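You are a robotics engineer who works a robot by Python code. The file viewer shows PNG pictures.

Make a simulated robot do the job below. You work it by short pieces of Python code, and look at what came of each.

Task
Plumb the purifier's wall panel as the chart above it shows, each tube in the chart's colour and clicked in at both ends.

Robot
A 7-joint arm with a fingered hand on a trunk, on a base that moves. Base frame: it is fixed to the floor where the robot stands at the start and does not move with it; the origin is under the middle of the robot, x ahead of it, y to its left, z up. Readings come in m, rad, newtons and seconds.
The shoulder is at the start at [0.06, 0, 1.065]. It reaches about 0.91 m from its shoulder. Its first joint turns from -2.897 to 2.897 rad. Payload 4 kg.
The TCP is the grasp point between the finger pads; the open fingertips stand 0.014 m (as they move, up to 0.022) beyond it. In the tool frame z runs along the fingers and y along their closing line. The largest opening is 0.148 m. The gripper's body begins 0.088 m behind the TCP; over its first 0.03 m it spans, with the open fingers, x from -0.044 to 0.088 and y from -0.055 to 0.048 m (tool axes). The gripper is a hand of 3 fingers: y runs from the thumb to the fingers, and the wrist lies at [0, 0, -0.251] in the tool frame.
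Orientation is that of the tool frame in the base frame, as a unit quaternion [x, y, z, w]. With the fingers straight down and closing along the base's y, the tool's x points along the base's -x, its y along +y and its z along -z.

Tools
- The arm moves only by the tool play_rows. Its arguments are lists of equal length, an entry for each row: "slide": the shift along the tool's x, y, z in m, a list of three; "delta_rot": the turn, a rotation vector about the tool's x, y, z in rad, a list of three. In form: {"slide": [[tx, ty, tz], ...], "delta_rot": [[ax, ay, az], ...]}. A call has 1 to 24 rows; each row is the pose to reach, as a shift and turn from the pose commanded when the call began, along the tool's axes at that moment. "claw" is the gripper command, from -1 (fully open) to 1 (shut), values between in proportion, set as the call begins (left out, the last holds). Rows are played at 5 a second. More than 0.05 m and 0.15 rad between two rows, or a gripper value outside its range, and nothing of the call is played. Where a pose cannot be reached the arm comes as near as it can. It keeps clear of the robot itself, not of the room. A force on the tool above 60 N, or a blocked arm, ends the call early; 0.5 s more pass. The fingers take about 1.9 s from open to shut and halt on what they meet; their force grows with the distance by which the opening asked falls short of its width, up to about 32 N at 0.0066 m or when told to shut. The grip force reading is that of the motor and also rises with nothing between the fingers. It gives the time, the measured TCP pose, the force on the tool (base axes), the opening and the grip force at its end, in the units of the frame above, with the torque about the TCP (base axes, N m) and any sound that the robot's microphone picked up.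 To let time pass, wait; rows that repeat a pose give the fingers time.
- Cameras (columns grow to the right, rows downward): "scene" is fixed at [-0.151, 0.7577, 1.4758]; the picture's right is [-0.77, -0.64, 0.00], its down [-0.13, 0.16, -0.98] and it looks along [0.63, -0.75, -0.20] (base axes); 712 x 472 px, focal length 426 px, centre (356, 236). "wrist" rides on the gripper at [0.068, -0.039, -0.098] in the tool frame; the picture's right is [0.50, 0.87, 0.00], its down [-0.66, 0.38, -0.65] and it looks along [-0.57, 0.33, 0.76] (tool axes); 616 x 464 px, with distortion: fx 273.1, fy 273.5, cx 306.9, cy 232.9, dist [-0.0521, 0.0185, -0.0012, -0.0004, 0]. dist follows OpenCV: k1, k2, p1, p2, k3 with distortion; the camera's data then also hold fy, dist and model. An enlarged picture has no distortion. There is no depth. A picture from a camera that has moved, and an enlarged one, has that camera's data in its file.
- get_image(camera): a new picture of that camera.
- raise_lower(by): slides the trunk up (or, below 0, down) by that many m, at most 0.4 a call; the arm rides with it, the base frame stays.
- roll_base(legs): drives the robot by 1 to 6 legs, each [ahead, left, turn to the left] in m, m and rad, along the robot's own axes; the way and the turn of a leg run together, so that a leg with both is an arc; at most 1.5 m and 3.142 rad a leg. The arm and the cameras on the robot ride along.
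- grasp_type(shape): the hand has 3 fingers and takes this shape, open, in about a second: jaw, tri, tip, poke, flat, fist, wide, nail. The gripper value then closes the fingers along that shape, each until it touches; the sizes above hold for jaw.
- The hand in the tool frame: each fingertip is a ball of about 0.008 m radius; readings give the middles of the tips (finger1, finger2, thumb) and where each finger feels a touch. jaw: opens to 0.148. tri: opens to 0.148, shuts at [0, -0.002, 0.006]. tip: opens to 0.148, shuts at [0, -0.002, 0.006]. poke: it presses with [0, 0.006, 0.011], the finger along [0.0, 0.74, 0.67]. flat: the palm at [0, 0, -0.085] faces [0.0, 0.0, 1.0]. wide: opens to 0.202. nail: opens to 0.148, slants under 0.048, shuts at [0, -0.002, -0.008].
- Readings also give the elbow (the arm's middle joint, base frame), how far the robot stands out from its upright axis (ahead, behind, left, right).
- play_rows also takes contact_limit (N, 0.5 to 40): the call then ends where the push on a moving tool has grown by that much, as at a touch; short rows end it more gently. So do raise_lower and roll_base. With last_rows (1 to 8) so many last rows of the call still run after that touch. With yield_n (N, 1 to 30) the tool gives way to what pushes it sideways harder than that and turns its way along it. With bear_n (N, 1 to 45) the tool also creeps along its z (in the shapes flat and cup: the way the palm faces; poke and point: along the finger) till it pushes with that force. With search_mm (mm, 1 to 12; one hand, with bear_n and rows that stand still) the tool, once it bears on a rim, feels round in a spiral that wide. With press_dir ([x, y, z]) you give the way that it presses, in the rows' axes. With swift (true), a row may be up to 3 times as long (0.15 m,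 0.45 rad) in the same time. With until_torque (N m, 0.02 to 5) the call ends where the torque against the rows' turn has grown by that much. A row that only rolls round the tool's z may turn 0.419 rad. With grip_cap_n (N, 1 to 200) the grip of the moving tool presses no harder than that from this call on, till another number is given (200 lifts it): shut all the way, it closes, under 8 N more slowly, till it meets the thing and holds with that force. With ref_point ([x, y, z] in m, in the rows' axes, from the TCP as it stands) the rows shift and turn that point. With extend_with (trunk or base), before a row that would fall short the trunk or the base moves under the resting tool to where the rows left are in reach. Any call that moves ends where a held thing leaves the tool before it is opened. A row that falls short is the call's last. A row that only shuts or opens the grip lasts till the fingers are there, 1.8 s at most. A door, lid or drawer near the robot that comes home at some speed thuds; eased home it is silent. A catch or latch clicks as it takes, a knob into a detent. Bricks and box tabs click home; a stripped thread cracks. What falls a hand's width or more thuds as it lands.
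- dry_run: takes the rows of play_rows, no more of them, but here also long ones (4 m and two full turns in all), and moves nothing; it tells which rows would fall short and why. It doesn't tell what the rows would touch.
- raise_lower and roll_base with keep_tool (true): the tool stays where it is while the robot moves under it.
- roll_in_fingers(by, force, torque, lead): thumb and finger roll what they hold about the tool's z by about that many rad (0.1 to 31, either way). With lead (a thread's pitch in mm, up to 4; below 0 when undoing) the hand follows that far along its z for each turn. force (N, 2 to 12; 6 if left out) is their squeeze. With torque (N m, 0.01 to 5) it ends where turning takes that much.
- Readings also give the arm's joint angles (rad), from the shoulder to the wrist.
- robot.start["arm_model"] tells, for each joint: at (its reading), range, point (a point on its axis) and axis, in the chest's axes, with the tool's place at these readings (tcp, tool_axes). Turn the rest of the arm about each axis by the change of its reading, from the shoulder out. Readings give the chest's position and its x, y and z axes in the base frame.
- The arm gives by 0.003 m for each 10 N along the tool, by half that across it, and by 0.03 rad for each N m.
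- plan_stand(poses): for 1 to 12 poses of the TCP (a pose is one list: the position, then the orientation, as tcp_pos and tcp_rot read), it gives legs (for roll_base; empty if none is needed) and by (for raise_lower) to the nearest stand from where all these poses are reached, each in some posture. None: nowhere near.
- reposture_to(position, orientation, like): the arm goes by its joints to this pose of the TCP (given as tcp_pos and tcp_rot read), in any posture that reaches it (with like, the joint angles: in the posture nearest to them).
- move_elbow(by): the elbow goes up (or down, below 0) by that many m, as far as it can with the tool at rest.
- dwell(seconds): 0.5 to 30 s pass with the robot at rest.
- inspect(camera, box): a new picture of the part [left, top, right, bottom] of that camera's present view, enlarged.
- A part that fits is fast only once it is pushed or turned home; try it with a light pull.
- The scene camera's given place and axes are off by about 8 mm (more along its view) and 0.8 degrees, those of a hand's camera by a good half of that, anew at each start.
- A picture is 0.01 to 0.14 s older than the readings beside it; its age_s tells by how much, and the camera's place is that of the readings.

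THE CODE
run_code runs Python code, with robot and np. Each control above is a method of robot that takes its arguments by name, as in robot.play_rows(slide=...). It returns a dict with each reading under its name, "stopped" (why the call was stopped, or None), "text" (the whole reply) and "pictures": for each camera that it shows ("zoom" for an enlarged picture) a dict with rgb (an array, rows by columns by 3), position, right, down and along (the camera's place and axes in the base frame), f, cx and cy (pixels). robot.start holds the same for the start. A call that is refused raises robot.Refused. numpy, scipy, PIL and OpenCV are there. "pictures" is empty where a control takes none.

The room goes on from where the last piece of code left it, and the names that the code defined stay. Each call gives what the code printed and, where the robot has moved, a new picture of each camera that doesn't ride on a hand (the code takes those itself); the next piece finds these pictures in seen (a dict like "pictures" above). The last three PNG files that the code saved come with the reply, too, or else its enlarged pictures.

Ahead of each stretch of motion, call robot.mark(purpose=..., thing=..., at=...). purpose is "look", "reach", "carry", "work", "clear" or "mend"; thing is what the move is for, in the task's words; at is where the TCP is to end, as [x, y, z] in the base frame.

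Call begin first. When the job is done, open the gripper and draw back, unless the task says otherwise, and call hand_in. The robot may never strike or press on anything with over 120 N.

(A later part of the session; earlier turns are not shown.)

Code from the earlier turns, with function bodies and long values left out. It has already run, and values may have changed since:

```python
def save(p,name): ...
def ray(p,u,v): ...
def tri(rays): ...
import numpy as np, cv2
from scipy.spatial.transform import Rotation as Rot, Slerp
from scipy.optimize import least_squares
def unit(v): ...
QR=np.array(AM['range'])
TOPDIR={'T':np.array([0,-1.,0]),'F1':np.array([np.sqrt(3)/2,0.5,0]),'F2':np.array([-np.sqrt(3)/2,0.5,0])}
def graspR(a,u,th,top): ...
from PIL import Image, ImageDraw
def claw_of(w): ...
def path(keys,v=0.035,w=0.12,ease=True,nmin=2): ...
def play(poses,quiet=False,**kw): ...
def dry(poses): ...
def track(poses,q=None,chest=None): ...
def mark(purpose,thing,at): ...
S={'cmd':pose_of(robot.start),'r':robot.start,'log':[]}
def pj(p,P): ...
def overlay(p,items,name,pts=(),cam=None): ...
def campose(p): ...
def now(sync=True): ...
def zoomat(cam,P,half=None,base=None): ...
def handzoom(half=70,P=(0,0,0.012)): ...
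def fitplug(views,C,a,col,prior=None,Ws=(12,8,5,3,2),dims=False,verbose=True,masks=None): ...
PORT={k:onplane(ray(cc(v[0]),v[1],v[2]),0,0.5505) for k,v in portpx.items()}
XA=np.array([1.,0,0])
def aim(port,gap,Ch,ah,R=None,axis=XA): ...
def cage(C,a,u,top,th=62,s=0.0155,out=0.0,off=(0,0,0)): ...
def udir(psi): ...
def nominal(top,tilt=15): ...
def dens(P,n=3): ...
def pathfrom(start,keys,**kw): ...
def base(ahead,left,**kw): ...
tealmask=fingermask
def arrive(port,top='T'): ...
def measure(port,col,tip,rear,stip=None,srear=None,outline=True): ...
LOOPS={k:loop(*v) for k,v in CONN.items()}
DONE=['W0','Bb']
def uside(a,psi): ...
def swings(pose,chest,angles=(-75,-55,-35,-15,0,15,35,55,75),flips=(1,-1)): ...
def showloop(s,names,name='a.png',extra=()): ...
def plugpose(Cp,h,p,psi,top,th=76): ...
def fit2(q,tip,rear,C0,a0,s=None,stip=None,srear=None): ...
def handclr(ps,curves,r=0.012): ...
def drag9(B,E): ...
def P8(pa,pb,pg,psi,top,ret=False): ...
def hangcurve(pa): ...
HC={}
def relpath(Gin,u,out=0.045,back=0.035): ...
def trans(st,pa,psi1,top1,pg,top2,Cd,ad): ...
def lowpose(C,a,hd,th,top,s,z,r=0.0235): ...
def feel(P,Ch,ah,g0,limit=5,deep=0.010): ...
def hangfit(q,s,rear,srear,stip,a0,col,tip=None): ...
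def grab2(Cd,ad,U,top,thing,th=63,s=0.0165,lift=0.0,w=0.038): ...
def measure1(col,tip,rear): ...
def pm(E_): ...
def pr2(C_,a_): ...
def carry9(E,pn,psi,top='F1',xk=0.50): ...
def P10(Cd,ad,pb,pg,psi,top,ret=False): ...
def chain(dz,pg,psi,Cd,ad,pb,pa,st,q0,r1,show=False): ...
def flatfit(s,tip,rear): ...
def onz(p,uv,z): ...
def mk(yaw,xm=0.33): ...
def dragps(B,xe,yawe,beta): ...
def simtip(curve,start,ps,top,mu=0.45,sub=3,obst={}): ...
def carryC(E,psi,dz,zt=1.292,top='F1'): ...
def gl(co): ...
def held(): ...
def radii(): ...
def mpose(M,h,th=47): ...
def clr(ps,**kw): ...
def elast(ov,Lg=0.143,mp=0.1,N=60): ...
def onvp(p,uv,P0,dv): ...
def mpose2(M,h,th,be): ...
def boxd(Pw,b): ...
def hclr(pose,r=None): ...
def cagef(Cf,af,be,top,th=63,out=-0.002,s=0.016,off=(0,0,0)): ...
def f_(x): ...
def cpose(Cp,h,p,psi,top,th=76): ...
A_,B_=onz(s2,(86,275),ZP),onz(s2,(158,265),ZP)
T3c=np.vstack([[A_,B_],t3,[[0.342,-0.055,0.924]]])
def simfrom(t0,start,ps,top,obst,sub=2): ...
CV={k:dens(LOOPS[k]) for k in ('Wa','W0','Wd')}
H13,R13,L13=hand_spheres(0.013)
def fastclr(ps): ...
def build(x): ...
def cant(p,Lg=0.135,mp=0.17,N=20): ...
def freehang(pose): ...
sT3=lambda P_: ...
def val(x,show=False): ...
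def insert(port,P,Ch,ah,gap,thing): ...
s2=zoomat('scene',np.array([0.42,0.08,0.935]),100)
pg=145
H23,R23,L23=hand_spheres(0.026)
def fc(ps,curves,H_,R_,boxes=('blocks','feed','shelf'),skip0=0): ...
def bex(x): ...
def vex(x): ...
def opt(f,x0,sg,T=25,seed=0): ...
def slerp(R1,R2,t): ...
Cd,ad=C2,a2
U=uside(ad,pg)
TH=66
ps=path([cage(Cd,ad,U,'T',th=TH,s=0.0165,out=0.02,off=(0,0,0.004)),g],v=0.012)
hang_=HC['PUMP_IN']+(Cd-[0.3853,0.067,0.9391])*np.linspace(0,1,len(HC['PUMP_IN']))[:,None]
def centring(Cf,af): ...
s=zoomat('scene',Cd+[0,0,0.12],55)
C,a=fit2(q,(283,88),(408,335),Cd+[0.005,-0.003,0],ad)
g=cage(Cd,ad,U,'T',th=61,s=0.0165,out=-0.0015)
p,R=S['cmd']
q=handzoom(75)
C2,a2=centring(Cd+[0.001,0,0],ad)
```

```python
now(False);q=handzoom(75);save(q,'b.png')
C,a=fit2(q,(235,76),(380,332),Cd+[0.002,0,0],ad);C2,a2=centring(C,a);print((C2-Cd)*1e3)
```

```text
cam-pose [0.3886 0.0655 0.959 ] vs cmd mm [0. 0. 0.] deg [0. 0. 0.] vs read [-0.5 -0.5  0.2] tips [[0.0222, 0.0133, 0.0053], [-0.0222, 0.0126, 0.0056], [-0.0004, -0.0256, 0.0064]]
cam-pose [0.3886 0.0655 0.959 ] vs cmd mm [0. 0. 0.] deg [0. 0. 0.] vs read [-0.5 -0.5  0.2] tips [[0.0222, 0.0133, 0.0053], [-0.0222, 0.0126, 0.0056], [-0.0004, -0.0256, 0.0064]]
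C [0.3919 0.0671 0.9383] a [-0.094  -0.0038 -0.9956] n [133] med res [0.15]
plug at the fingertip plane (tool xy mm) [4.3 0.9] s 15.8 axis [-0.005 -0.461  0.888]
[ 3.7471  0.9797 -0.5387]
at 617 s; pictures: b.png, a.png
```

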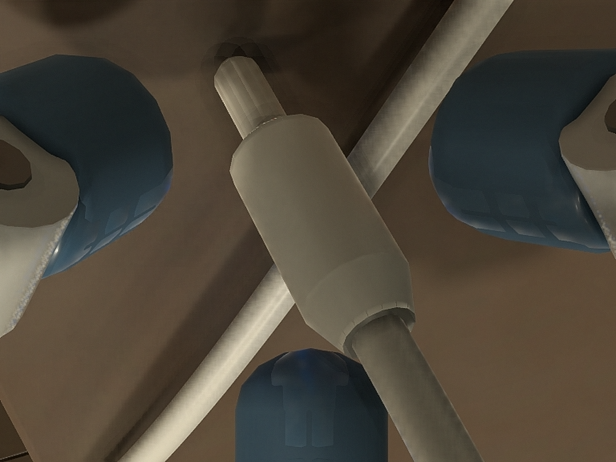

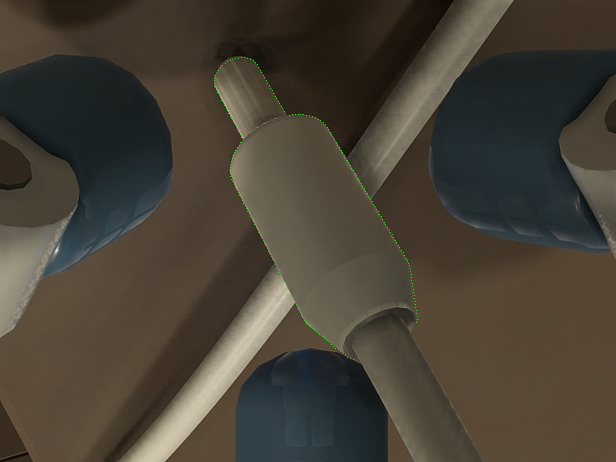

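```python
p,R=S['cmd'];g=(p+R@np.array([0.0025,0.0015,-0.0005]),R)
r=play([g]*5,claw=1,grip_cap_n=12);print(radii())
now(False);q=handzoom(75);save(q,'a.png')
pb='VALVE_OUT';port=PORT[pb];top='T';Ch,ah=nominal(top,14);Cd=C2
for psi in (160,175):
    G=aim(port,0.026,Ch,ah,graspR(XA,udir(psi),76,top));dps=psi-pg
    keys=[plugpose((Cd[0]+0.005,Cd[1]*0.85+port[1]*0.15,Cd[2]+0.07),0,-58,pg+dps*0.3,top),plugpose((0.46,port[1]+0.005,port[2]-0.01),0,-5,pg+dps*0.9,top),G]
    ps=path(keys,v=0.035,w=0.11);ins=[aim(port,x,Ch,ah,G[1]) for x in (0.005,-0.016)]
    clr(ps+ins,r=0.013,extra={'T3':T3c},show=0.05);print(dry(ps+ins)['stopped'])
```

```text
t 618.8 stop None | p [0.3933 0.0658 0.9602] dcmd mm [ 2.2 -1.2  0.3] deg [ 0.01 -0.06  0.13] | F [-0.1, 0.3, 0.0] M [0.0, 0.02, -0.01] | w 0.0105 gf 11.7 | q [0.147, 0.084, -0.29, 1.297, -0.086, 1.374, 0.143]
    {'mean force': [0.18, -0.03, 0.05], 'touch': [[0.0069, 0.0033, 0.0055], [-0.005, 0.004, 0.0045], [0.0013, -0.007, 0.0065]], "joints allow a turn about the tool's z of": [2.793, -3.142]}
[12.5 11.2 13.2]
cam-pose [0.3912 0.068  0.9597] vs cmd mm [ 0.1  1.  -0.2] deg [ 0.    0.03 -0.03] vs read [-2.1  2.2 -0.5] tips [[0.011, 0.006, 0.0064], [-0.01, 0.0051, 0.0067], [-0.0001, -0.0132, 0.0049]]
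n 18 q end [-1.41 -0.31 -1.84  1.8   2.35  0.59 -2.31] err 0.0000 lim 0.52@j5 |q6|min 0.28 dq 0.53 | shelf 28@0 T, blocks 3@17 T, Wd 20@15 F2, T3 23@0 F2
every row is in reach
fingertips at the last pose, as now bent (base frame): [[0.535, 0.032, 1.086], [0.535, 0.013, 1.077], [0.539, 0.028, 1.065]]
None
n 18 q end [-1.4  -0.39 -1.8   1.77  2.22  0.59 -2.53] err 0.0000 lim 0.47@j7 |q6|min 0.37 dq 0.41 | shelf 28@0 T, blocks 3@17 T, Wd 17@14 F2, T3 23@0 F2
every row is in reach
fingertips at the last pose, as now bent (base frame): [[0.535, 0.034, 1.083], [0.535, 0.014, 1.08], [0.539, 0.025, 1.065]]
None
at 620 s; pictures: scene, a.png
```

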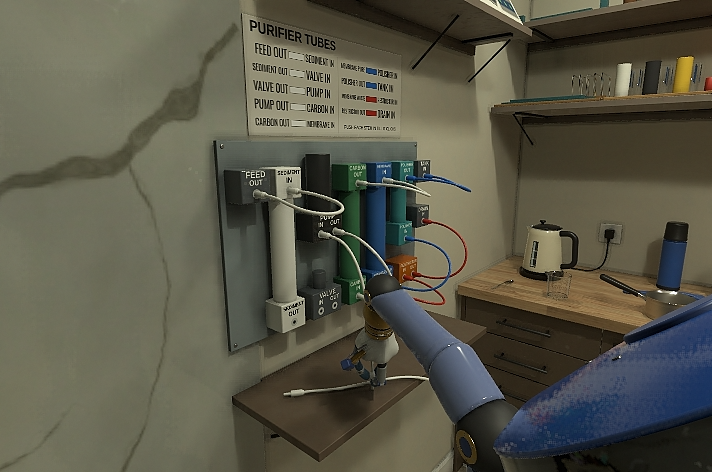

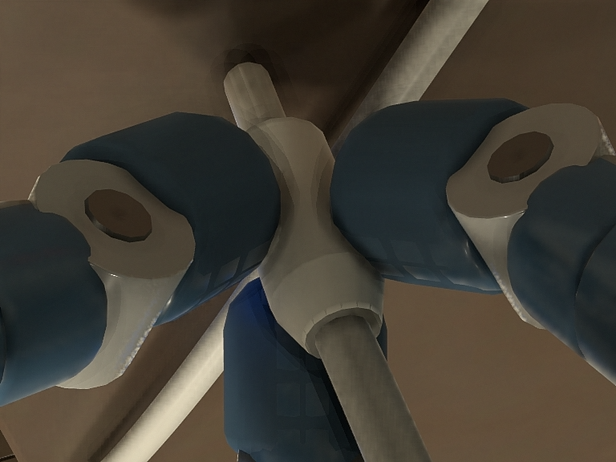

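```python
psi=168;G=aim(port,0.026,Ch,ah,graspR(XA,udir(psi),76,top));dps=psi-pg
keys=[plugpose((Cd[0]+0.005,Cd[1]*0.85+port[1]*0.15,Cd[2]+0.07),0,-58,pg+dps*0.3,top),plugpose((0.46,port[1]+0.005,port[2]-0.01),0,-5,pg+dps*0.9,top),G]
ps=path(keys,v=0.033,w=0.10)
mark('carry','free end of the white tube to VALVE OUT',G[0]);r=play(ps,claw=1,grip_cap_n=18);print(held(),radii())
q,s,P=arrive(port)
```

```text
t 624.5 stop None | p [0.4893 0.0238 1.0743] dcmd mm [ 0.5 -0.1  0.1] deg [ 0.02 -0.21  0.07] | F [0.4, -0.6, -0.5] M [0.02, 0.03, -0.02] | w 0.0097 gf 17.9 | q [-1.08, -0.36, -1.546, 1.892, 2.234, 0.614, -2.402]
    {'touch': [[0.007, 0.0049, 0.0042], [-0.0047, 0.0031, 0.0052], [0.0016, -0.0048, 0.0059]], "joints allow a turn about the tool's z of": [6.283, -0.873]}
True [12.7 10.5  9.7]
cam-pose [0.4891 0.0254 1.0752] vs cmd mm [0.3 1.5 0.9] deg [ 0.1  -0.15 -0.07] vs read [-0.2  1.6  0.9] tips [[0.0111, 0.0062, 0.0059], [-0.0093, 0.0049, 0.0054], [0.0002, -0.0097, 0.004]]
port [0.55   0.0258 1.0753] R [9.45   3.6551] n [72, 72] res 0.18
   vs table mm [-0.6  2.2 -0.1]
at 625 s; pictures: scene, a.png, b.png
```

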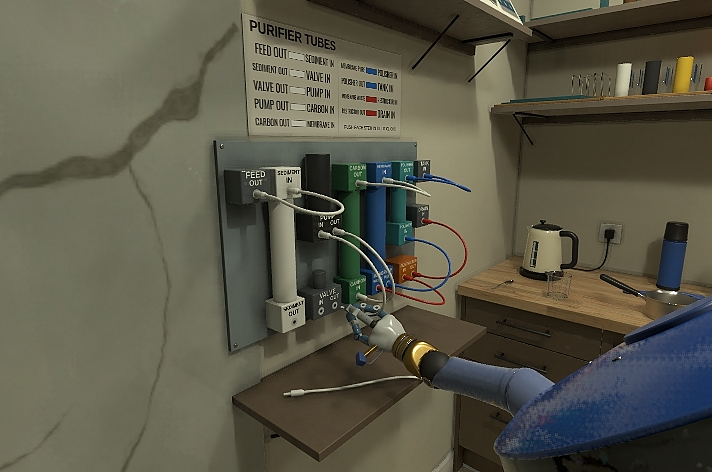

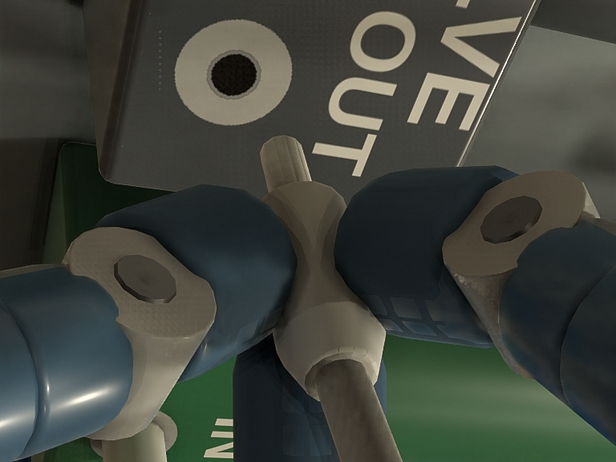

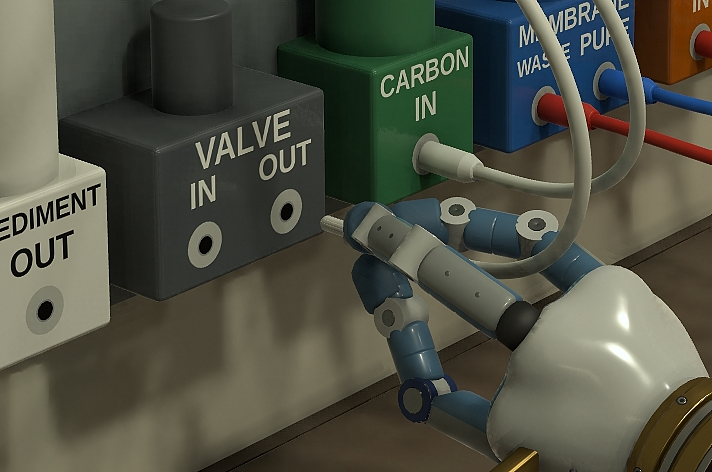

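```python
P,Ch,ah,gap=measure(port,'white',(280,152),(340,374),(327,223),None);print(gap)
ins=[aim(P,g_,Ch,ah) for g_ in (0.016,0.005,-0.016)];clr(ins,r=0.013,show=0.05,extra={'T3':T3c})
```

```text
pts res [-1.2  0.6 -0.1  1.2 -1.1  1.7 -0.6  0.  -0.5 -1.7 -1.7]
   tilt from z 13.8 toward az -89 | s [18.1 18.4 16.2] dist [10.2 12.5 10.6] tip [ 0.0026 -0.0073  0.0376]
C [ 0.0024 -0.0029  0.0233] a [ 0.032  -0.2451  0.969 ] n [88] med res [0.38]
   tilt from z 14.3 toward az -83 | s [18.8 19.6 17.1] dist [10.4 11.5 11.4] tip [ 0.0029 -0.0068  0.0387]
   outline vs points: tip mm [0.3 0.5 1. ] deg 1.7
   scene: port along ray mm [2.] res [-1.3 -0.6  1.5]
tip-port mm [-23.8   2.6   2.4] axis deg (left,up) [0.9 0.3]
0.023801623367417202
n 3 q end [-1.36 -0.38 -1.75  1.8   2.33  0.56 -2.51] err 0.0000 lim 0.49@j7 |q6|min 0.56 dq 0.15 | blocks 5@2 T, Wd 20@0 F2
at 625 s; pictures: a.png, b.png
```

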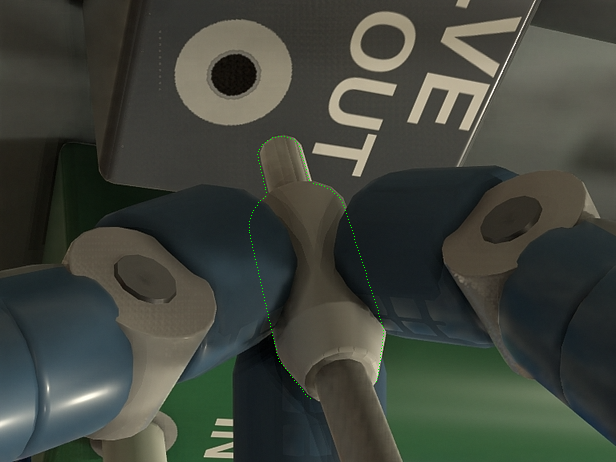

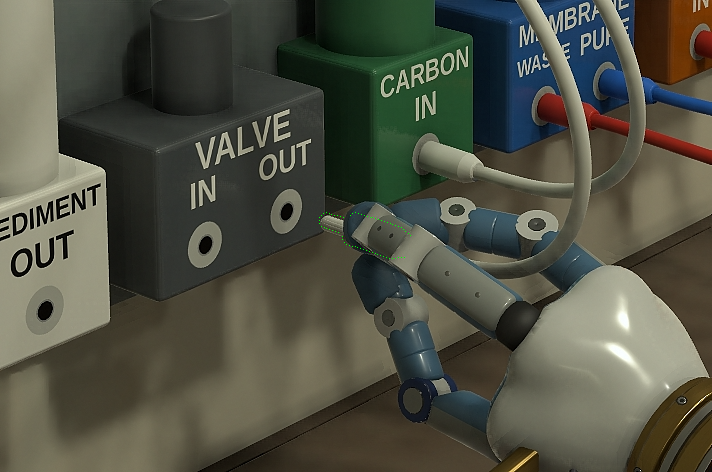

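```python
ok=insert(port,P,Ch,ah,gap,'press the white stem into VALVE OUT');print(radii())
```

```text
t 628.1 stop stopped in row 12: the force on the tool changed by as much as was asked; the commanded pose now lies on the row's line, as far along as the tool got | p [0.5209 0.0213 1.0728] dcmd mm [0. 0. 0.] deg [0. 0. 0.] | F [-0.1, 0.8, -0.1] M [0.02, 0.02, -0.03] | w 0.0099 gf 18.0 | q [-1.311, -0.37, -1.719, 1.82, 2.321, 0.574, -2.496]
    {'touch': [[0.0065, 0.0033, 0.0051], [-0.0038, 0.0041, 0.0049], [0.0009, -0.0056, 0.006]], "joints allow a turn about the tool's z of": [6.283, -0.698], 'stopped in row 12': "the force on the tool changed by as much as was asked; the commanded pose now lies on the row's line, as far along as the tool got"}
cam-pose [0.52   0.0232 1.0717] vs cmd mm [-0.9  1.9 -1.1] deg [ 0.09 -0.04 -0.05] vs read [-0.9  1.9 -1.1] tips [[0.0111, 0.0064, 0.0053], [-0.0093, 0.0049, 0.0054], [-0.0001, -0.0099, 0.0048]]
tip-port mm [ 7.1 -0.2 -1.3] axis deg (left,up) [-0.1  0.1]
   radii [12.8 10.5  9.9]
t 630.4 stop None | p [0.5311 0.0214 1.0708] dcmd mm [-5.3 -2.   0. ] deg [-0.23 -0.11 -0.16] | F [-12.8, -0.5, 1.5] M [-0.05, -0.05, 0.01] | w 0.0113 gf 20.7 | q [-1.395, -0.389, -1.775, 1.792, 2.351, 0.562, -2.538]
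    {'touch': [[0.0071, 0.0063, 0.0045], [-0.0044, 0.0044, 0.0032], [0.0006, -0.0042, 0.0054]], "joints allow a turn about the tool's z of": [6.283, -0.698], 'heard': 'snap'}
t 632.1 stop None | p [0.5281 0.0232 1.0717] dcmd mm [ 2.6 -0.2  0.9] deg [ 0.06  0.18 -0.15] | F [8.5, -3.4, 2.7] M [0.0, 0.05, -0.06] | w 0.0107 gf 20.9 | q [-1.361, -0.374, -1.754, 1.801, 2.34, 0.562, -2.515]
    {'mean force': [8.55, -3.64, 2.29], 'touch': [[0.0074, 0.0047, 0.0052], [-0.0041, 0.0051, 0.0053], [0.0013, -0.005, 0.0054]], "joints allow a turn about the tool's z of": [6.283, -0.698]}
   moved back mm 3.0
cam-pose [0.5284 0.0241 1.0721] vs cmd mm [2.9 0.7 1.4] deg [ 0.05  0.06 -0.08] vs read [0.3 0.9 0.4] tips [[0.0102, 0.007, 0.0051], [-0.0083, 0.0058, 0.0049], [0.0005, -0.0106, 0.0037]]
tip-port mm [15.5  0.5 -0.9] axis deg (left,up) [-0.2  0. ]
SNAP
[12.4 10.1 10.6]
at 632 s; pictures: scene, a.png, b.png
```

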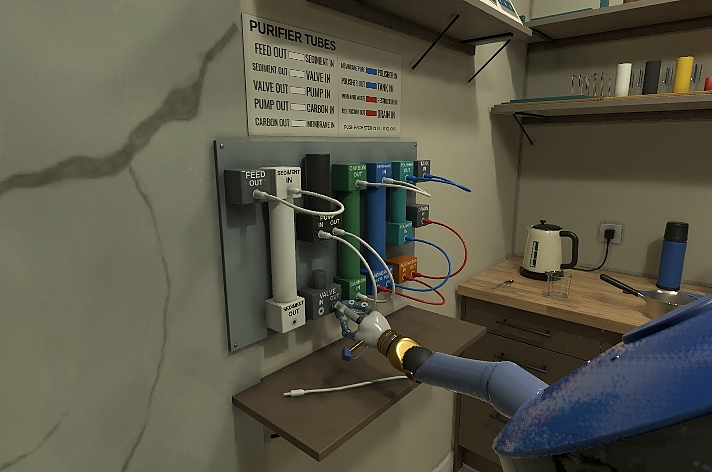

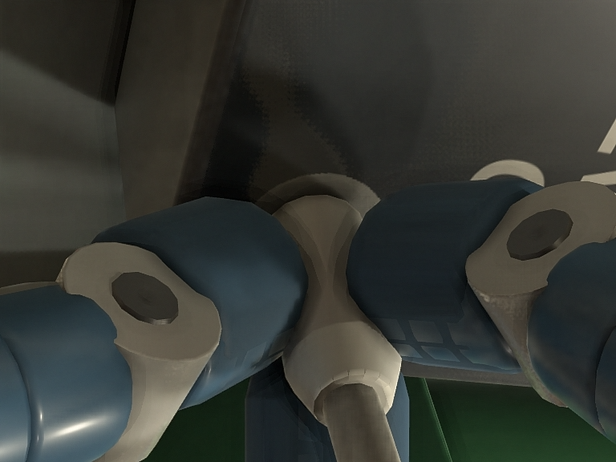

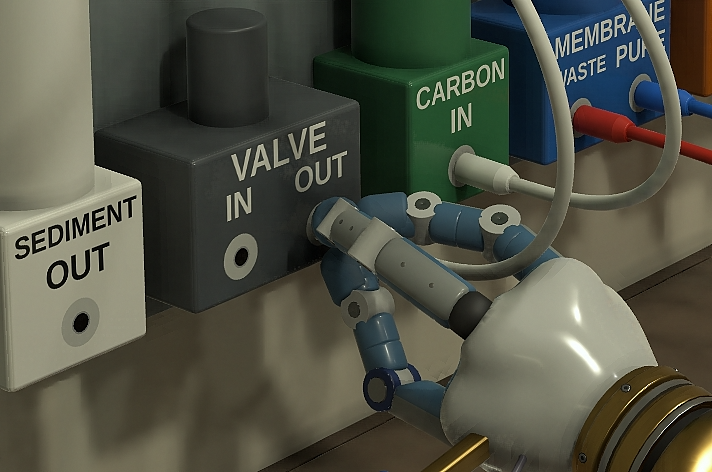

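```python
DONE.append('Wc')
sOld=s2;im=Image.fromarray(sOld['rgb']).crop((532,170,712,290)).resize((900,600),Image.LANCZOS)
X3=np.array([0.3425,-0.04,0.9235]);d3=unit([-0.59,-0.807,0])
def f_(x):
    C_=x[:3];a_=unit(x[3:]);E_=[C_+a_*0.0152,C_-a_*0.0296];return np.r_[(pj(sOld,E_)-[(697,265),(657,243)]).ravel()/1.0,(np.linalg.norm(E_[1]-X3)-0.080)/0.004,((C_-X3)@np.cross(d3,[0,0,1]))/0.015,(C_[2]-0.872)/0.008,np.linalg.norm(x[3:])-1]
so=least_squares(f_,np.r_[0.28,-0.115,0.875,-0.45,-0.6,-0.6],x_scale=[1e-3]*3+[.02]*3);CB,aB=so.x[:3],unit(so.x[3:]);print(CB,aB,np.round(so.fun,1))
C0_=CB.copy();CB,aB,_=fitplug([sOld],CB,aB,'white',Ws=(3,2,2),prior=lambda C_,a_:list((C_-C0_)/0.003));overlay(sOld,[(CB,aB)],'b.png')
Image.open('b.png').crop((532,170,712,290)).resize((900,600),Image.LANCZOS).save('b.png');im.save('a.png')
print('droop',np.degrees(np.arcsin(-aB[2])),'heading',np.degrees(np.arctan2(aB[1],aB[0]))%360)
CV['Wc']=dens(LOOPS['Wc']);sL=zoomat('scene',np.array([0.46,0.0,1.16]),90);showloop(sL,['Wc','Wd'],'c.png')
for th in (60,63):
  for be in (-75,-60,-45,-30,0):
    g=cagef(CB,aB,be,'T',th=th);o=fc([g,g],{k:dens(LOOPS[k]) for k in ('Wc','Wd','Ra')},H23,R23,boxes=('shelf',));print(th,be,'z',np.round(g[1][:,2],2),{k:round(v*1e3) for k,v in o.items()})
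```

```text
[ 0.2907 -0.1225  0.8752] [-0.3251 -0.7335 -0.5969] [ 0.   0.   0.   0.   0.  -0.5  0.4 -0. ]
C [ 0.2906 -0.1226  0.8752] a [-0.4803 -0.6797 -0.5544] n [39] med res [0.12]
droop 33.66906831820087 heading 234.7509685814644
60 -75 z [ 0.02 -0.81 -0.59] {'Wc': 99, 'Wd': 139, 'Ra': 130, 'shelf': 7}
60 -60 z [ 0.02 -0.73 -0.69] {'Wc': 79, 'Wd': 116, 'Ra': 126, 'shelf': 8}
60 -45 z [-0.01 -0.63 -0.77] {'Wc': 59, 'Wd': 87, 'Ra': 126, 'shelf': -3}
60 -30 z [-0.07 -0.54 -0.84] {'Wc': 40, 'Wd': 57, 'Ra': 124, 'shelf': -10}
60 0 z [-0.26 -0.36 -0.9 ] {'Wc': 22, 'Wd': -3, 'Ra': 98, 'shelf': -11}
63 -75 z [-0.03 -0.81 -0.59] {'Wc': 89, 'Wd': 132, 'Ra': 129, 'shelf': 2}
63 -60 z [-0.03 -0.73 -0.68] {'Wc': 69, 'Wd': 109, 'Ra': 125, 'shelf': 6}
63 -45 z [-0.06 -0.65 -0.76] {'Wc': 49, 'Wd': 82, 'Ra': 126, 'shelf': -4}
63 -30 z [-0.12 -0.56 -0.82] {'Wc': 30, 'Wd': 53, 'Ra': 124, 'shelf': -10}
63 0 z [-0.28 -0.4  -0.87] {'Wc': 11, 'Wd': -3, 'Ra': 102, 'shelf': -11}
at 632 s; pictures: b.png, a.png, c.png
```

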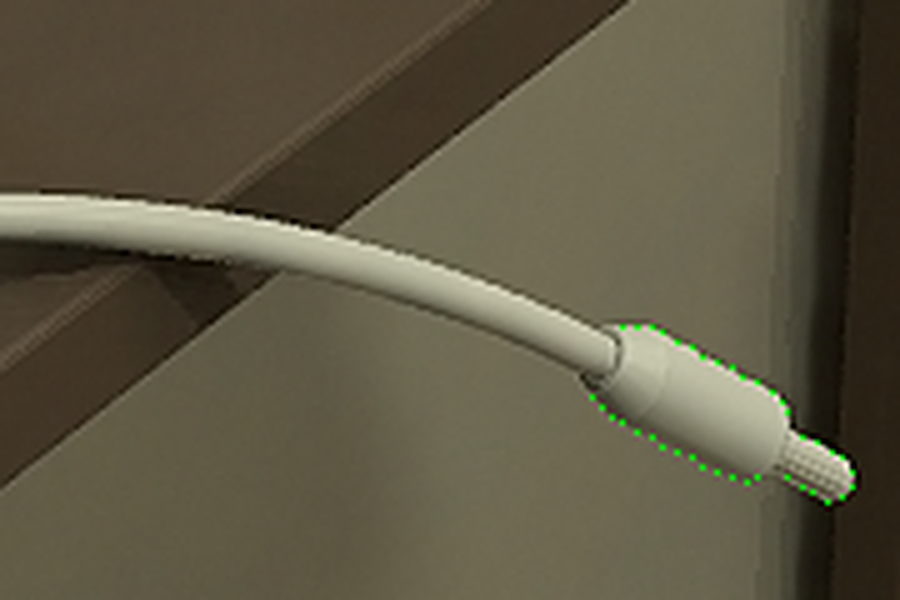

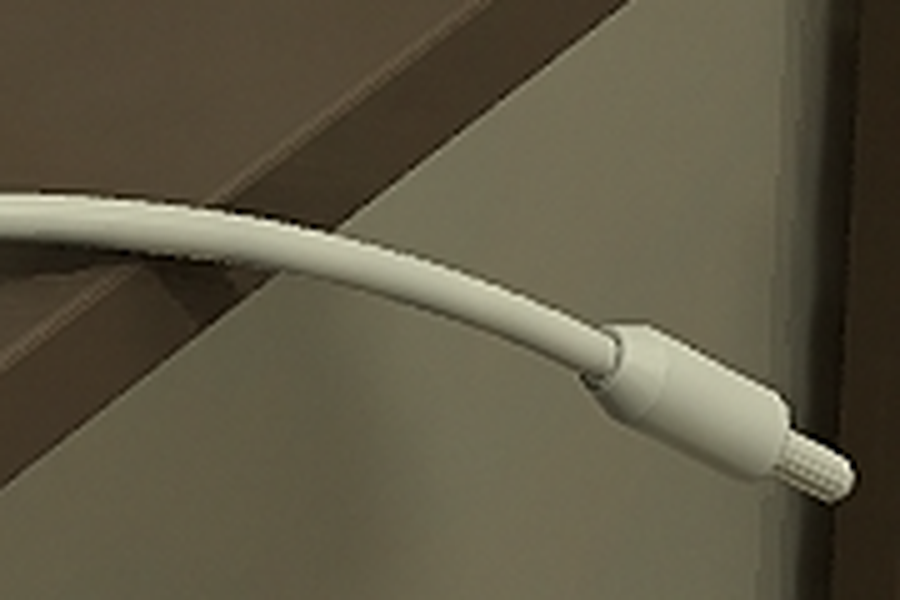

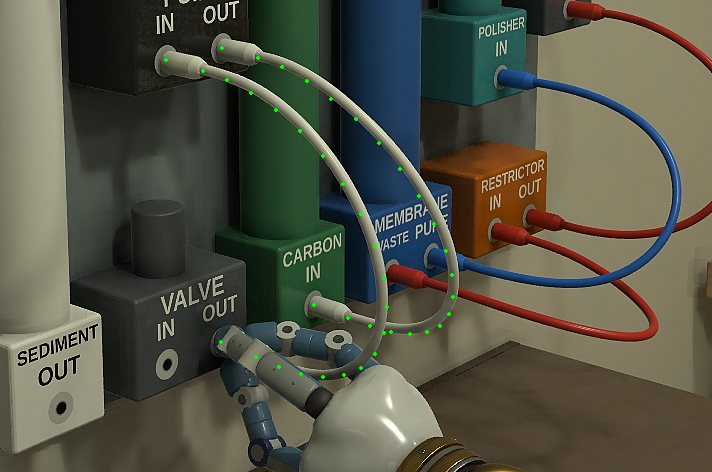

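```python
st=S['cmd'];q0=np.array(S['r']['joint angles']);ch0=np.array(S['r']['chest position']);print(st[0],ch0,S['r']['elbow'])
T3c=np.array([A_,B_,(0.479,0.145,0.924),(0.451,0.11,0.924),(0.4219,0.0692,0.9272),(0.3904,0.0364,0.935),(0.3762,0.0087,0.9328),X3,(0.322,-0.072,0.911),CB-aB*0.0296,CB,CB+aB*0.015])
CVx={k:dens(LOOPS[k]) for k in ('Wc','Wd','Ra','Wa','W0')};CVx['T3']=dens(T3c)
p,R=st;u=udir(168);rel=[(p+XA*0.002,R),(p+XA*0.001,R),(p-XA*0.003+u*0.002,R)]
for top in ('F1','T'):
    pre=cagef(CB,aB,-65,top,th=61,out=0.035,off=(0,0,0.015));g=cagef(CB,aB,-65,top,th=61)
    ex=pathfrom(rel[-1],[(p+[-0.04,0,0]+u*0.02,R),(p+[-0.17,0.0,-0.015],R),(np.array([0.28,0.0,1.04]),slerp(R,pre[1],0.3)),(np.array([0.255,-0.09,0.98]),slerp(R,pre[1],0.9)),pre],v=0.04,w=0.13)
    print(top,len(ex),np.degrees(Rot.from_matrix(pre[1]@R.T).magnitude()),{k:round(v*1e3) for k,v in fc(ex,CVx,H23,R23).items()})
    for dz in (0,):
        clr(rel+ex,r=0.026,chest=ch0+[0,0,dz],show=0.03);T_=track(rel+ex+[g],q0,ch0);print(np.round(T_[::3,:7],2))
    print([ (x_[0],np.round(x_[1],2).tolist()) for x_ in swings(g,ch0,angles=(-35,-15,0,15,35),flips=(1,)) if abs(x_[1][0])<1.7])
```

```text
[0.5255 0.0234 1.0708] [-0.0834  0.2805  0.7596] [-0.015, 0.1463, 1.0714]
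F1 28 168.17279983791013 {'Wc': 7, 'Wd': 21, 'Ra': 114, 'Wa': 235, 'W0': 270, 'T3': 19, 'blocks': 31, 'feed': 271, 'shelf': 39}
n 31 q end [ 2.16 -0.34  1.28  1.79  2.81 -0.83  0.36] err 0.0113 lim 0.05@j4 |q6|min 0.03 dq 1.39 | blocks 7@0 T, Wd 21@3 F2, Wc 7@4 F1
[[-1.34 -0.37 -1.75  1.81  2.34  0.57 -2.51]
 [-1.19 -0.32 -1.66  1.9   2.32  0.64 -2.46]
 [-0.44 -0.47 -1.08  2.18  2.15  0.68 -2.37]
 [-0.2  -0.58 -0.87  2.43  2.62  0.8  -2.53]
 [ 1.98 -0.65  0.82  2.52  2.81  1.18 -1.36]
 [ 2.32 -1.22  0.9   2.52  2.81  0.92 -0.46]
 [ 2.15 -1.16  0.91  2.43  2.77  0.44 -0.25]
 [ 2.04 -0.97  0.95  2.24  2.78 -0.03 -0.13]
 [ 2.01 -0.75  1.01  2.04  2.81 -0.41  0.  ]
 [ 2.05 -0.5   1.12  1.86  2.81 -0.71  0.19]
 [ 2.16 -0.34  1.28  1.79  2.81 -0.83  0.36]]
[(-35, [-1.33, -0.38, -1.57, 1.76, -1.26, 1.33, -2.13]), (-15, [1.44, 0.1, 0.95, 1.76, -0.96, 1.05, -2.28]), (-15, [-1.7, -0.1, -2.19, 1.76, -0.96, 1.05, -2.28]), (0, [0.55, 0.06, -0.01, 1.76, -0.87, 0.99, -2.33]), (15, [-0.38, 0.11, -1.01, 1.76, -0.76, 0.93, -2.41]), (35, [-0.7, 0.43, -1.61, 1.76, -0.21, 0.76, -2.82])]
T 21 116.88730925118092 {'Wc': 7, 'Wd': 21, 'Ra': 114, 'Wa': 224, 'W0': 270, 'T3': 19, 'blocks': 31, 'feed': 271, 'shelf': 39}
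n 24 q end [ 0.85 -0.05  0.26  1.79 -0.82  1.02 -0.33] err 0.0000 lim 0.40@j4 |q6|min 0.37 dq 0.44 | blocks 7@0 T, Wd 21@3 F2, Wc 7@4 F1
[[-1.34 -0.37 -1.75  1.81  2.34  0.57 -2.51]
 [-1.19 -0.32 -1.66  1.9   2.32  0.64 -2.46]
 [-0.44 -0.49 -1.07  2.15  2.07  0.63 -2.33]
 [-0.03 -0.6  -0.78  2.09  1.12  0.47 -1.52]
 [ 0.39 -0.46 -0.51  1.94  0.68  0.68 -1.18]
 [ 0.63 -0.35 -0.27  1.8   0.29  0.79 -0.98]
 [ 0.79 -0.25 -0.03  1.72 -0.14  0.88 -0.77]
 [ 0.86 -0.12  0.2   1.74 -0.62  0.97 -0.48]
 [ 0.83  0.06  0.29  1.76 -0.89  1.   -0.22]]
[(-35, [-1.33, -0.38, -1.57, 1.76, -1.26, 1.33, -0.04]), (-15, [1.44, 0.1, 0.95, 1.76, -0.96, 1.05, -0.18]), (-15, [-1.7, -0.1, -2.19, 1.76, -0.96, 1.05, -0.18]), (0, [0.55, 0.06, -0.01, 1.76, -0.87, 0.99, -0.24]), (15, [-0.38, 0.11, -1.01, 1.76, -0.76, 0.93, -0.31]), (35, [-0.7, 0.43, -1.61, 1.76, -0.21, 0.76, -0.72])]
at 632 s; pictures: none, as the robot has not moved
```

```python
for k in (110,119,120,122):
    r_=S['log'][k];R_=Rot.from_quat(r_['tcp_rot']).as_matrix();t_=R_@TOPDIR['T'];print(k,r_['tcp_pos'],'z',np.round(R_[:,2],2),'T dir',np.round(t_,2),'psi_T',round(np.degrees(np.arctan2(t_[1],t_[2]))%360),r_['joint angles'],r_['chest position'])
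top='T';Ch,ah=nominal(top,14);CVl={k:CVx[k] for k in ('Wc','Wd','Wa')}
for psi in (-60,-45,-30,-15,0,15):
    G=aim(PORT['SED_OUT'],-0.016,Ch,ah,graspR(XA,udir(psi),76,top));G0=(G[0]-XA*0.042,G[1])
    print('SED_OUT',psi,{k:round(v*1e3) for k,v in fc([G0,G],CVl,H13,R13,boxes=('shelf',)).items()},[(x_[0],np.round(x_[1][4:],1).tolist()) for x_ in swings(G,ch0,angles=(-55,-35,-15,0),flips=(1,)) if abs(x_[1][0])<1.7])
for psi in (170,185,195,205,215,230):
    G=aim(PORT['VALVE_IN'],-0.016,Ch,ah,graspR(XA,udir(psi),76,top));G0=(G[0]-XA*0.042,G[1])
    print('VALVE_IN',psi,handclr([G0,((G0[0]+G[0])/2,G[1]),G],{'Wc':LOOPS['Wc'],'Wb':LOOPS['Wb']},0.013),handclr([G],{'Wc':LOOPS['Wc']},0.024))
print(np.round(LOOPS['Wb'],3));print(np.round(LOOPS['Wc'],3))
```

```text
110 [0.4938, -0.1545, 1.0766] z [ 0.97 -0.16 -0.19] T dir [-0.12  0.35 -0.93] psi_T 159 [0.483, 0.061, -0.255, 1.904, 1.841, 0.597, -1.667] [-0.0852, 0.1299, 0.8801]
119 [0.2975, -0.1496, 0.8169] z [ 0.18 -0.2  -0.96] T dir [-0.91  0.34 -0.24] psi_T 126 [0.773, -0.003, 0.087, 1.775, -0.049, 1.096, -0.302] [-0.085, 0.1315, 0.75]
120 [0.49, -0.2866, 1.0745] z [0.97 0.17 0.18] T dir [ 0.24 -0.65 -0.72] psi_T 222 [0.965, 0.553, -0.119, 1.089, 1.841, 1.26, -2.452] [-0.085, 0.1314, 0.75]
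122 [0.5325, -0.2888, 1.075] z [0.98 0.13 0.18] T dir [ 0.22 -0.66 -0.72] psi_T 222 [0.908, 0.632, -0.11, 0.963, 1.838, 1.148, -2.426] [-0.0868, 0.1302, 0.7493]
SED_OUT -60 {'Wc': 29, 'Wd': 97, 'Wa': 202, 'shelf': 100} [(-55, [-0.3, 0.3, -2.4]), (0, [1.5, 0.7, 2.6])]
SED_OUT -45 {'Wc': 6, 'Wd': 79, 'Wa': 190, 'shelf': 104} [(-55, [-0.5, 0.3, -2.5]), (-15, [1.5, 0.8, 2.5]), (0, [1.4, 0.7, 2.5])]
SED_OUT -30 {'Wc': -2, 'Wd': 68, 'Wa': 180, 'shelf': 111} [(-55, [-0.7, 0.4, -2.5]), (-15, [0.9, 0.4, 2.6]), (0, [1.2, 0.6, 2.4])]
SED_OUT -15 {'Wc': 0, 'Wd': 65, 'Wa': 173, 'shelf': 120} [(-55, [-0.8, 0.4, -2.6]), (-15, [0.7, 0.4, 2.5]), (0, [1.1, 0.5, 2.3])]
SED_OUT 0 {'Wc': 8, 'Wd': 69, 'Wa': 169, 'shelf': 131} [(-55, [-1.0, 0.5, -2.6]), (-15, [0.4, 0.3, 2.6]), (0, [1.0, 0.4, 2.1])]
SED_OUT 15 {'Wc': 24, 'Wd': 82, 'Wa': 166, 'shelf': 120} [(-55, [-1.2, 0.5, -2.7]), (-15, [0.0, 0.3, 2.6]), (0, [0.8, 0.4, 2.0])]
VALVE_IN 170 {'Wc': '-10 F2', 'Wb': '-37 body'} {'Wc': '-12 F2'}
VALVE_IN 185 {'Wc': '-9 F2', 'Wb': '-34 body'} {'Wc': '-8 F2'}
VALVE_IN 195 {'Wc': '-13 F2', 'Wb': '-35 body'} {'Wc': '-6 F2'}
VALVE_IN 205 {'Wc': '-8 F2', 'Wb': '-30 body'} {'Wc': '-5 palm'}
VALVE_IN 215 {'Wc': '-8 palm', 'Wb': '-27 body'} {'Wc': '-8 palm'}
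VALVE_IN 230 {'Wc': '-10 palm', 'Wb': '-20 body'} {'Wc': '-10 palm'}
[[0.551 0.158 1.075]
 [0.521 0.158 1.073]
 [0.501 0.16  1.071]
 [0.483 0.162 1.067]
 [0.464 0.165 1.062]
 [0.445 0.167 1.056]
 [0.427 0.166 1.05 ]
 [0.409 0.16  1.044]
 [0.394 0.15  1.038]
 [0.383 0.134 1.034]
 [0.379 0.115 1.032]
 [0.383 0.096 1.034]
 [0.394 0.08  1.038]
 [0.409 0.069 1.043]
 [0.427 0.064 1.05 ]
 [0.445 0.063 1.056]
 [0.464 0.064 1.062]
 [0.483 0.067 1.067]
 [0.501 0.07  1.07 ]
 [0.521 0.072 1.073]
 [0.551 0.072 1.075]]
[[0.551 0.024 1.075]
 [0.521 0.024 1.073]
 [0.501 0.024 1.072]
 [0.482 0.025 1.073]
 [0.463 0.027 1.077]
 [0.445 0.03  1.083]
 [0.428 0.033 1.093]
 [0.415 0.037 1.107]
 [0.405 0.042 1.123]
 [0.399 0.046 1.141]
 [0.398 0.051 1.16 ]
 [0.401 0.055 1.179]
 [0.409 0.058 1.197]
 [0.419 0.061 1.213]
 [0.432 0.063 1.227]
 [0.448 0.065 1.239]
 [0.464 0.066 1.249]
 [0.482 0.067 1.256]
 [0.501 0.067 1.261]
 [0.521 0.067 1.264]
 [0.55  0.067 1.267]]
at 632 s; pictures: none, as the robot has not moved
```

```python
ys=[r_['robot x, y, heading'] for r_ in S['log'] if 'robot x, y, heading' in r_];print('base y range',min(y_[1] for y_ in ys),max(y_[1] for y_ in ys),QR)
for psi in (45,60,75,90,105):
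    G=aim(PORT['VALVE_IN'],-0.016,Ch,ah,graspR(XA,udir(psi),76,top));G0=(G[0]-XA*0.042,G[1])
    print('VALVE_IN',psi,handclr([G0,((G0[0]+G[0])/2,G[1]),G],{'Wc':LOOPS['Wc']},0.013),handclr([G],{'Wc':LOOPS['Wc']},0.024))
for psi in (70,85):
  G=aim(PORT['VALVE_IN'],-0.016,Ch,ah,graspR(XA,udir(psi),76,top))
  for cy in (0.28,0.1,-0.1,-0.2):
    for cz in (0.76,0.9):
        o=[(x_[0],np.round(x_[1][4:],1).tolist()) for x_ in swings(G,np.array([ch0[0],cy,cz]),angles=(-35,-15,0,15,35,55),flips=(1,-1)) if abs(x_[1][0])<1.7 and x_[1][4]+x_[1][6]<-3]
        print(psi,cy,cz,o)
```

```text
base y range -0.4182 0.2844 [[-2.8623  2.8623]
 [-1.4661  2.0595]
 [-2.5656  2.5656]
 [ 0.0349  2.5656]
 [-2.8623  2.8623]
 [-2.0071  2.0071]
 [-3.002   3.002 ]]
VALVE_IN 45 {'Wc': '-11 cam'} {'Wc': '3 palm'}
VALVE_IN 60 {'Wc': '-1 F1'} {'Wc': '9 palm'}
VALVE_IN 75 {'Wc': '7 F1'} {'Wc': '17 palm'}
VALVE_IN 90 {'Wc': '16 F1'} {'Wc': '24 palm'}
VALVE_IN 105 {'Wc': '22 F2'} {'Wc': '22 F2'}
70 0.28 0.76 [(0, [-1.4, -0.2, -3.0]), (15, [-1.8, 0.1, -2.9]), (35, [-1.3, -0.6, -2.8]), (55, [-1.2, -0.9, -2.6])]
70 0.28 0.9 [(-35, [-2.8, 0.5, -2.1]), (55, [-0.7, -1.1, -3.0])]
70 0.1 0.76 [(35, [-2.1, -0.0, -2.0]), (55, [-1.5, -0.3, -2.4]), (55, [-1.5, -0.3, -2.4])]
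70 0.1 0.9 [(-35, [-2.3, 0.9, -2.3]), (-15, [-2.4, 0.7, -2.0]), (-15, [-2.4, 0.7, -2.0]), (0, [-2.5, 0.6, -1.8]), (15, [-2.7, 0.5, -1.5])]
70 -0.1 0.76 [(-15, [-1.6, 0.9, -2.7]), (0, [-1.5, 0.9, -2.7])]
70 -0.1 0.9 [(-35, [-2.1, 1.3, -2.4]), (-15, [-1.9, 1.1, -2.3]), (0, [-1.9, 0.9, -2.2]), (15, [-1.8, 0.8, -2.1]), (35, [-1.7, 0.4, -2.0]), (55, [-0.9, 0.0, -2.6])]
70 -0.2 0.76 []
70 -0.2 0.9 [(-35, [-2.0, 1.4, -2.5]), (-15, [-1.9, 1.2, -2.4]), (0, [-1.7, 1.1, -2.3]), (15, [-1.6, 0.9, -2.3]), (35, [-1.3, 0.6, -2.4]), (35, [-1.3, 0.6, -2.4]), (55, [-0.7, 0.3, -2.7])]
85 0.28 0.76 [(55, [-1.0, -0.9, -3.0])]
85 0.28 0.9 []
85 0.1 0.76 [(35, [-2.1, 0.2, -2.3]), (55, [-1.2, -0.4, -2.8]), (55, [-1.2, -0.4, -2.8])]
85 0.1 0.9 [(-35, [-2.4, 1.0, -2.5]), (-15, [-2.7, 0.6, -1.7]), (0, [-2.6, 0.7, -1.9]), (15, [-2.5, 0.7, -2.1]), (15, [-2.5, 0.7, -2.1])]
85 -0.1 0.76 []
85 -0.1 0.9 [(-35, [-2.2, 1.4, -2.6]), (-15, [-2.0, 1.1, -2.4]), (0, [-2.0, 1.0, -2.4]), (15, [-1.9, 0.9, -2.3]), (35, [-1.8, 0.5, -2.2]), (55, [-1.3, -0.2, -2.1]), (55, [-1.3, -0.2, -2.1])]
85 -0.2 0.76 []
85 -0.2 0.9 [(-35, [-2.1, 1.5, -2.7]), (-15, [-1.9, 1.3, -2.6]), (0, [-1.8, 1.1, -2.5]), (15, [-1.7, 1.0, -2.5]), (35, [-1.4, 0.7, -2.5]), (35, [-1.4, 0.7, -2.5]), (55, [-0.9, 0.4, -2.7])]
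at 632 s; pictures: none, as the robot has not moved
```

```python
top='T';p,R=S['cmd'];u=udir(168);rel=[(p+XA*0.002,R),(p+XA*0.001,R),(p-XA*0.003+u*0.002,R)]
pre=cagef(CB,aB,-65,top,th=61,out=0.042,off=(0,0,0.018))
def bex(x): return pathfrom(rel[-1],[(p+x[0:3],R),(p+x[3:6],slerp(R,pre[1],x[6])),(x[7:10],slerp(R,pre[1],x[10])),(pre[0]+x[11:14],slerp(R,pre[1],0.92)),pre],v=0.04,w=0.13)
def vex(x):
    ps=bex(x);o=fc(ps,CVx,H23,R23);v=np.minimum(np.array(list(o.values())),0.035);ln_=sum(np.linalg.norm(a_[0]-b_[0]) for a_,b_ in zip(ps[:-1],ps[1:]))
    return -np.log(np.exp(-v/0.003).sum())*0.003-0.02*ln_-0.0005*max(0,len(ps)-21)*10,o,ps
bx_,bv=opt(vex,[-0.04,0.004,-0.02,-0.16,0,-0.02,0.03,0.29,0.0,1.04,0.3,-0.003,0.01,0.06],[.008,.004,.004,.015,.008,.008,.03,.015,.015,.015,.06,.008,.01,.01],T=25)
ex=bv[2];print(np.round(bx_,3),{k:round(v*1e3) for k,v in bv[1].items()},len(ex))
d=clr(rel+ex,r=0.026,show=0.04,extra={'T3':T3c})
if d['err']<0.002 and d.get('T3',99)>15 and d.get('shelf',99)>15 and d.get('Wc',99)>6 and len(rel+ex)<=24:
    mark('clear','let go of the plug and draw back',ex[4][0]);r=play(rel+ex,claw=claw_of(0.042),grip_cap_n=200)
    if not r['stopped'] and np.linalg.norm(np.array(r['tcp_pos'])-ex[-1][0])<0.01:
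        mark('reach','overhanging plug of the last white tube',pre[0]);base(0,-0.33,keep_tool=True)
        now();q=zoomat('wrist',CB-aB*0.007,70);s=zoomat('scene',CB+[0,0,0.01],30);save(q,'a.png');save(s,'b.png')
```

```text
[-0.061  0.009 -0.02  -0.124  0.002 -0.035  0.001  0.369 -0.005  1.019  0.213  0.02   0.04   0.036] {'Wc': 11, 'Wd': 22, 'Ra': 115, 'Wa': 214, 'W0': 269, 'T3': 25, 'blocks': 31, 'feed': 270, 'shelf': 33} 20
n 23 q end [ 0.8  -0.07  0.21  1.79 -0.81  1.02 -0.35] err 0.0000 lim 0.41@j4 |q6|min 0.32 dq 0.37 | shelf 33@19 F1, blocks 7@0 T, Wd 22@3 F2, Wc 9@0 palm, T3 25@20 F1
t 637.6 stop None | p [ 0.2616 -0.0953  0.9207] dcmd mm [ 0.1 -1.3  0.6] deg [-0.19 -0.04  0.4 ] | F [-0.7, -0.4, 0.6] M [-0.01, -0.01, -0.02] | w 0.0416 gf 0.0 | q [-0.522, 1.012, -2.136, 1.787, 0.862, 1.047, -1.625]
    {"joints allow a turn about the tool's z of": [4.887, -2.443]}
t 644.8 stop None | p [ 0.2621 -0.0955  0.9205] dcmd mm [0. 0. 0.] deg [0. 0. 0.] | F [0.4, 1.0, -0.1] M [0.02, -0.02, 0.01] | w 0.0416 gf 0.0 | q [-1.147, 1.461, -2.543, 1.852, 0.632, 1.644, -1.278]
   base [-0.0817, -0.0501, -0.004] chest [-0.086, -0.0497, 0.7586]
cam-pose [ 0.2611 -0.0949  0.9212] vs cmd mm [-1.   0.6  0.7] deg [-0.04 -0.17 -0.02] vs read [-1.   0.6  0.7] tips [[0.025, 0.0149, 0.0061], [-0.0256, 0.0143, 0.005], [0.0003, -0.0294, 0.0062]]
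at 645 s; pictures: scene, a.png, b.png
```

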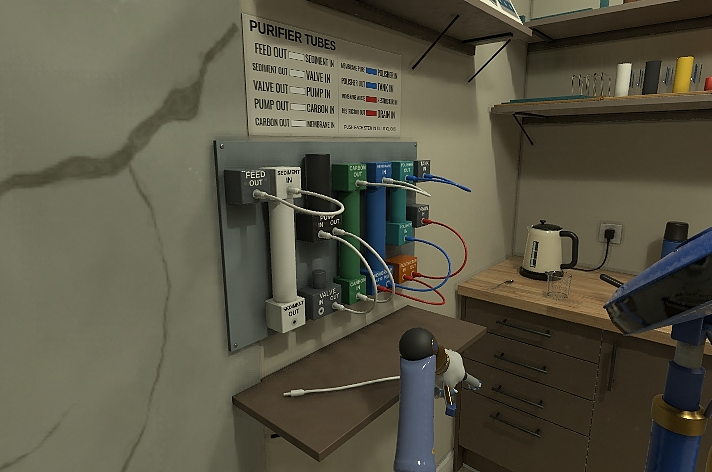

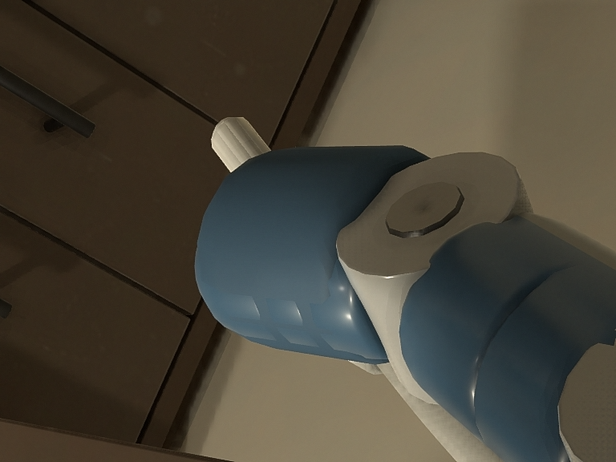

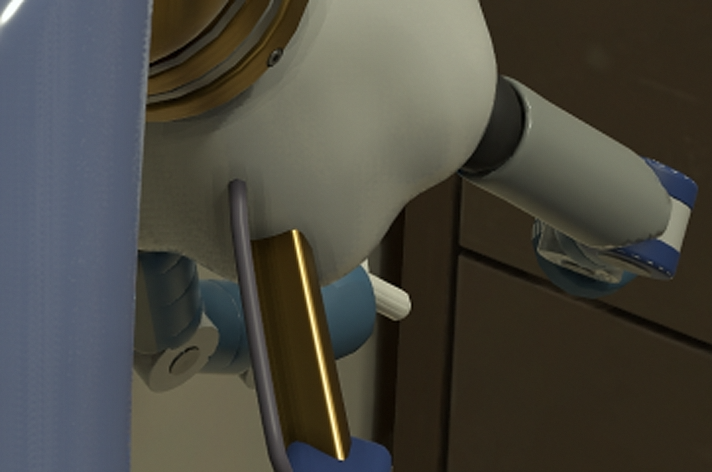

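```python
print(S['r']['elbow']);q0=np.array(S['r']['joint angles']);ch0=np.array(S['r']['chest position'])
tp,e=tri([ray(q,231,135),ray(s,400,306)]);print('tip',tp,e,'model',CB+aB*0.0152,'old scene px',pj(sOld,tp))
CB1=tp-aB*0.0152
C2,a2,_=fitplug([q,sOld],CB1,aB,'white',masks=[tealmask(q,2),None],Ws=(3,2,2),prior=lambda C_,a_:list((C_+a_*0.0152-tp)/0.001)+list((a_-aB)/0.06));overlay(q,[(C2,a2)],'a.png');overlay(s,[(C2,a2)],'b.png')
for be in (-75,-65,-55):
    g=cagef(C2,a2,be,'T',th=61);print(be,{k:round(v*1e3) for k,v in hclr(g,0.024).items()})
g=cagef(C2,a2,-65,'T',th=61);clr([S['cmd'],g],r=0.024,show=0.06,extra={'T3':T3c[:-4]})
print([(x_[0],np.round(x_[1],2).tolist()) for x_ in swings(g,ch0,angles=(-15,0,15,35,55,75),flips=(1,))])
```

```text
[0.129, 0.2439, 0.8278]
tip [ 0.2845 -0.1342  0.8659] [0.00023027302862628013, 0.0002302730286264133] model [ 0.2833 -0.1329  0.8667] old scene px [[698.9651 265.7274]]
C [ 0.2912 -0.1238  0.8744] a [-0.4795 -0.6736 -0.5625] n [35, 39] med res [0.17, 0.3]
-75 {'shelf': 5, 'wall': 282, 'panel': 259, 'blocks': 204, 'T3': -6, 'Wd': 135}
-65 {'shelf': 11, 'wall': 283, 'panel': 260, 'blocks': 203, 'T3': -9, 'Wd': 120}
-55 {'shelf': 4, 'wall': 280, 'panel': 257, 'blocks': 201, 'T3': -7, 'Wd': 102}
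n 2 q end [-1.12  1.47 -2.41  1.85  0.69  1.58 -1.17] err 0.0000 lim 0.05@j3 |q6|min 1.58 dq 0.10 | shelf 11@1 F2, T3 17@1 palm
[(-15, [0.99, -0.11, 1.27, 1.85, -0.7, 1.59, 0.3]), (0, [-0.37, -0.03, 0.0, 1.85, -0.78, 1.67, 0.39]), (15, [-1.74, -0.11, -1.28, 1.85, -0.85, 1.75, 0.47]), (15, [1.4, 0.11, 1.86, 1.85, -0.85, 1.75, 0.47]), (35, [-1.84, 0.42, -1.81, 1.85, -0.45, 1.42, 0.03]), (35, [1.3, -0.42, 1.33, 1.85, -0.45, 1.42, 0.03]), (55, [-1.67, 0.72, -1.92, 1.85, -0.15, 1.32, -0.28]), (55, [1.47, -0.72, 1.23, 1.85, -0.15, 1.32, -0.28]), (75, [-1.52, 0.97, -2.04, 1.85, 0.14, 1.32, -0.58]), (75, [1.62, -0.97, 1.1, 1.85, 0.13, 1.32, -0.58])]
at 645 s; pictures: a.png, b.png
```

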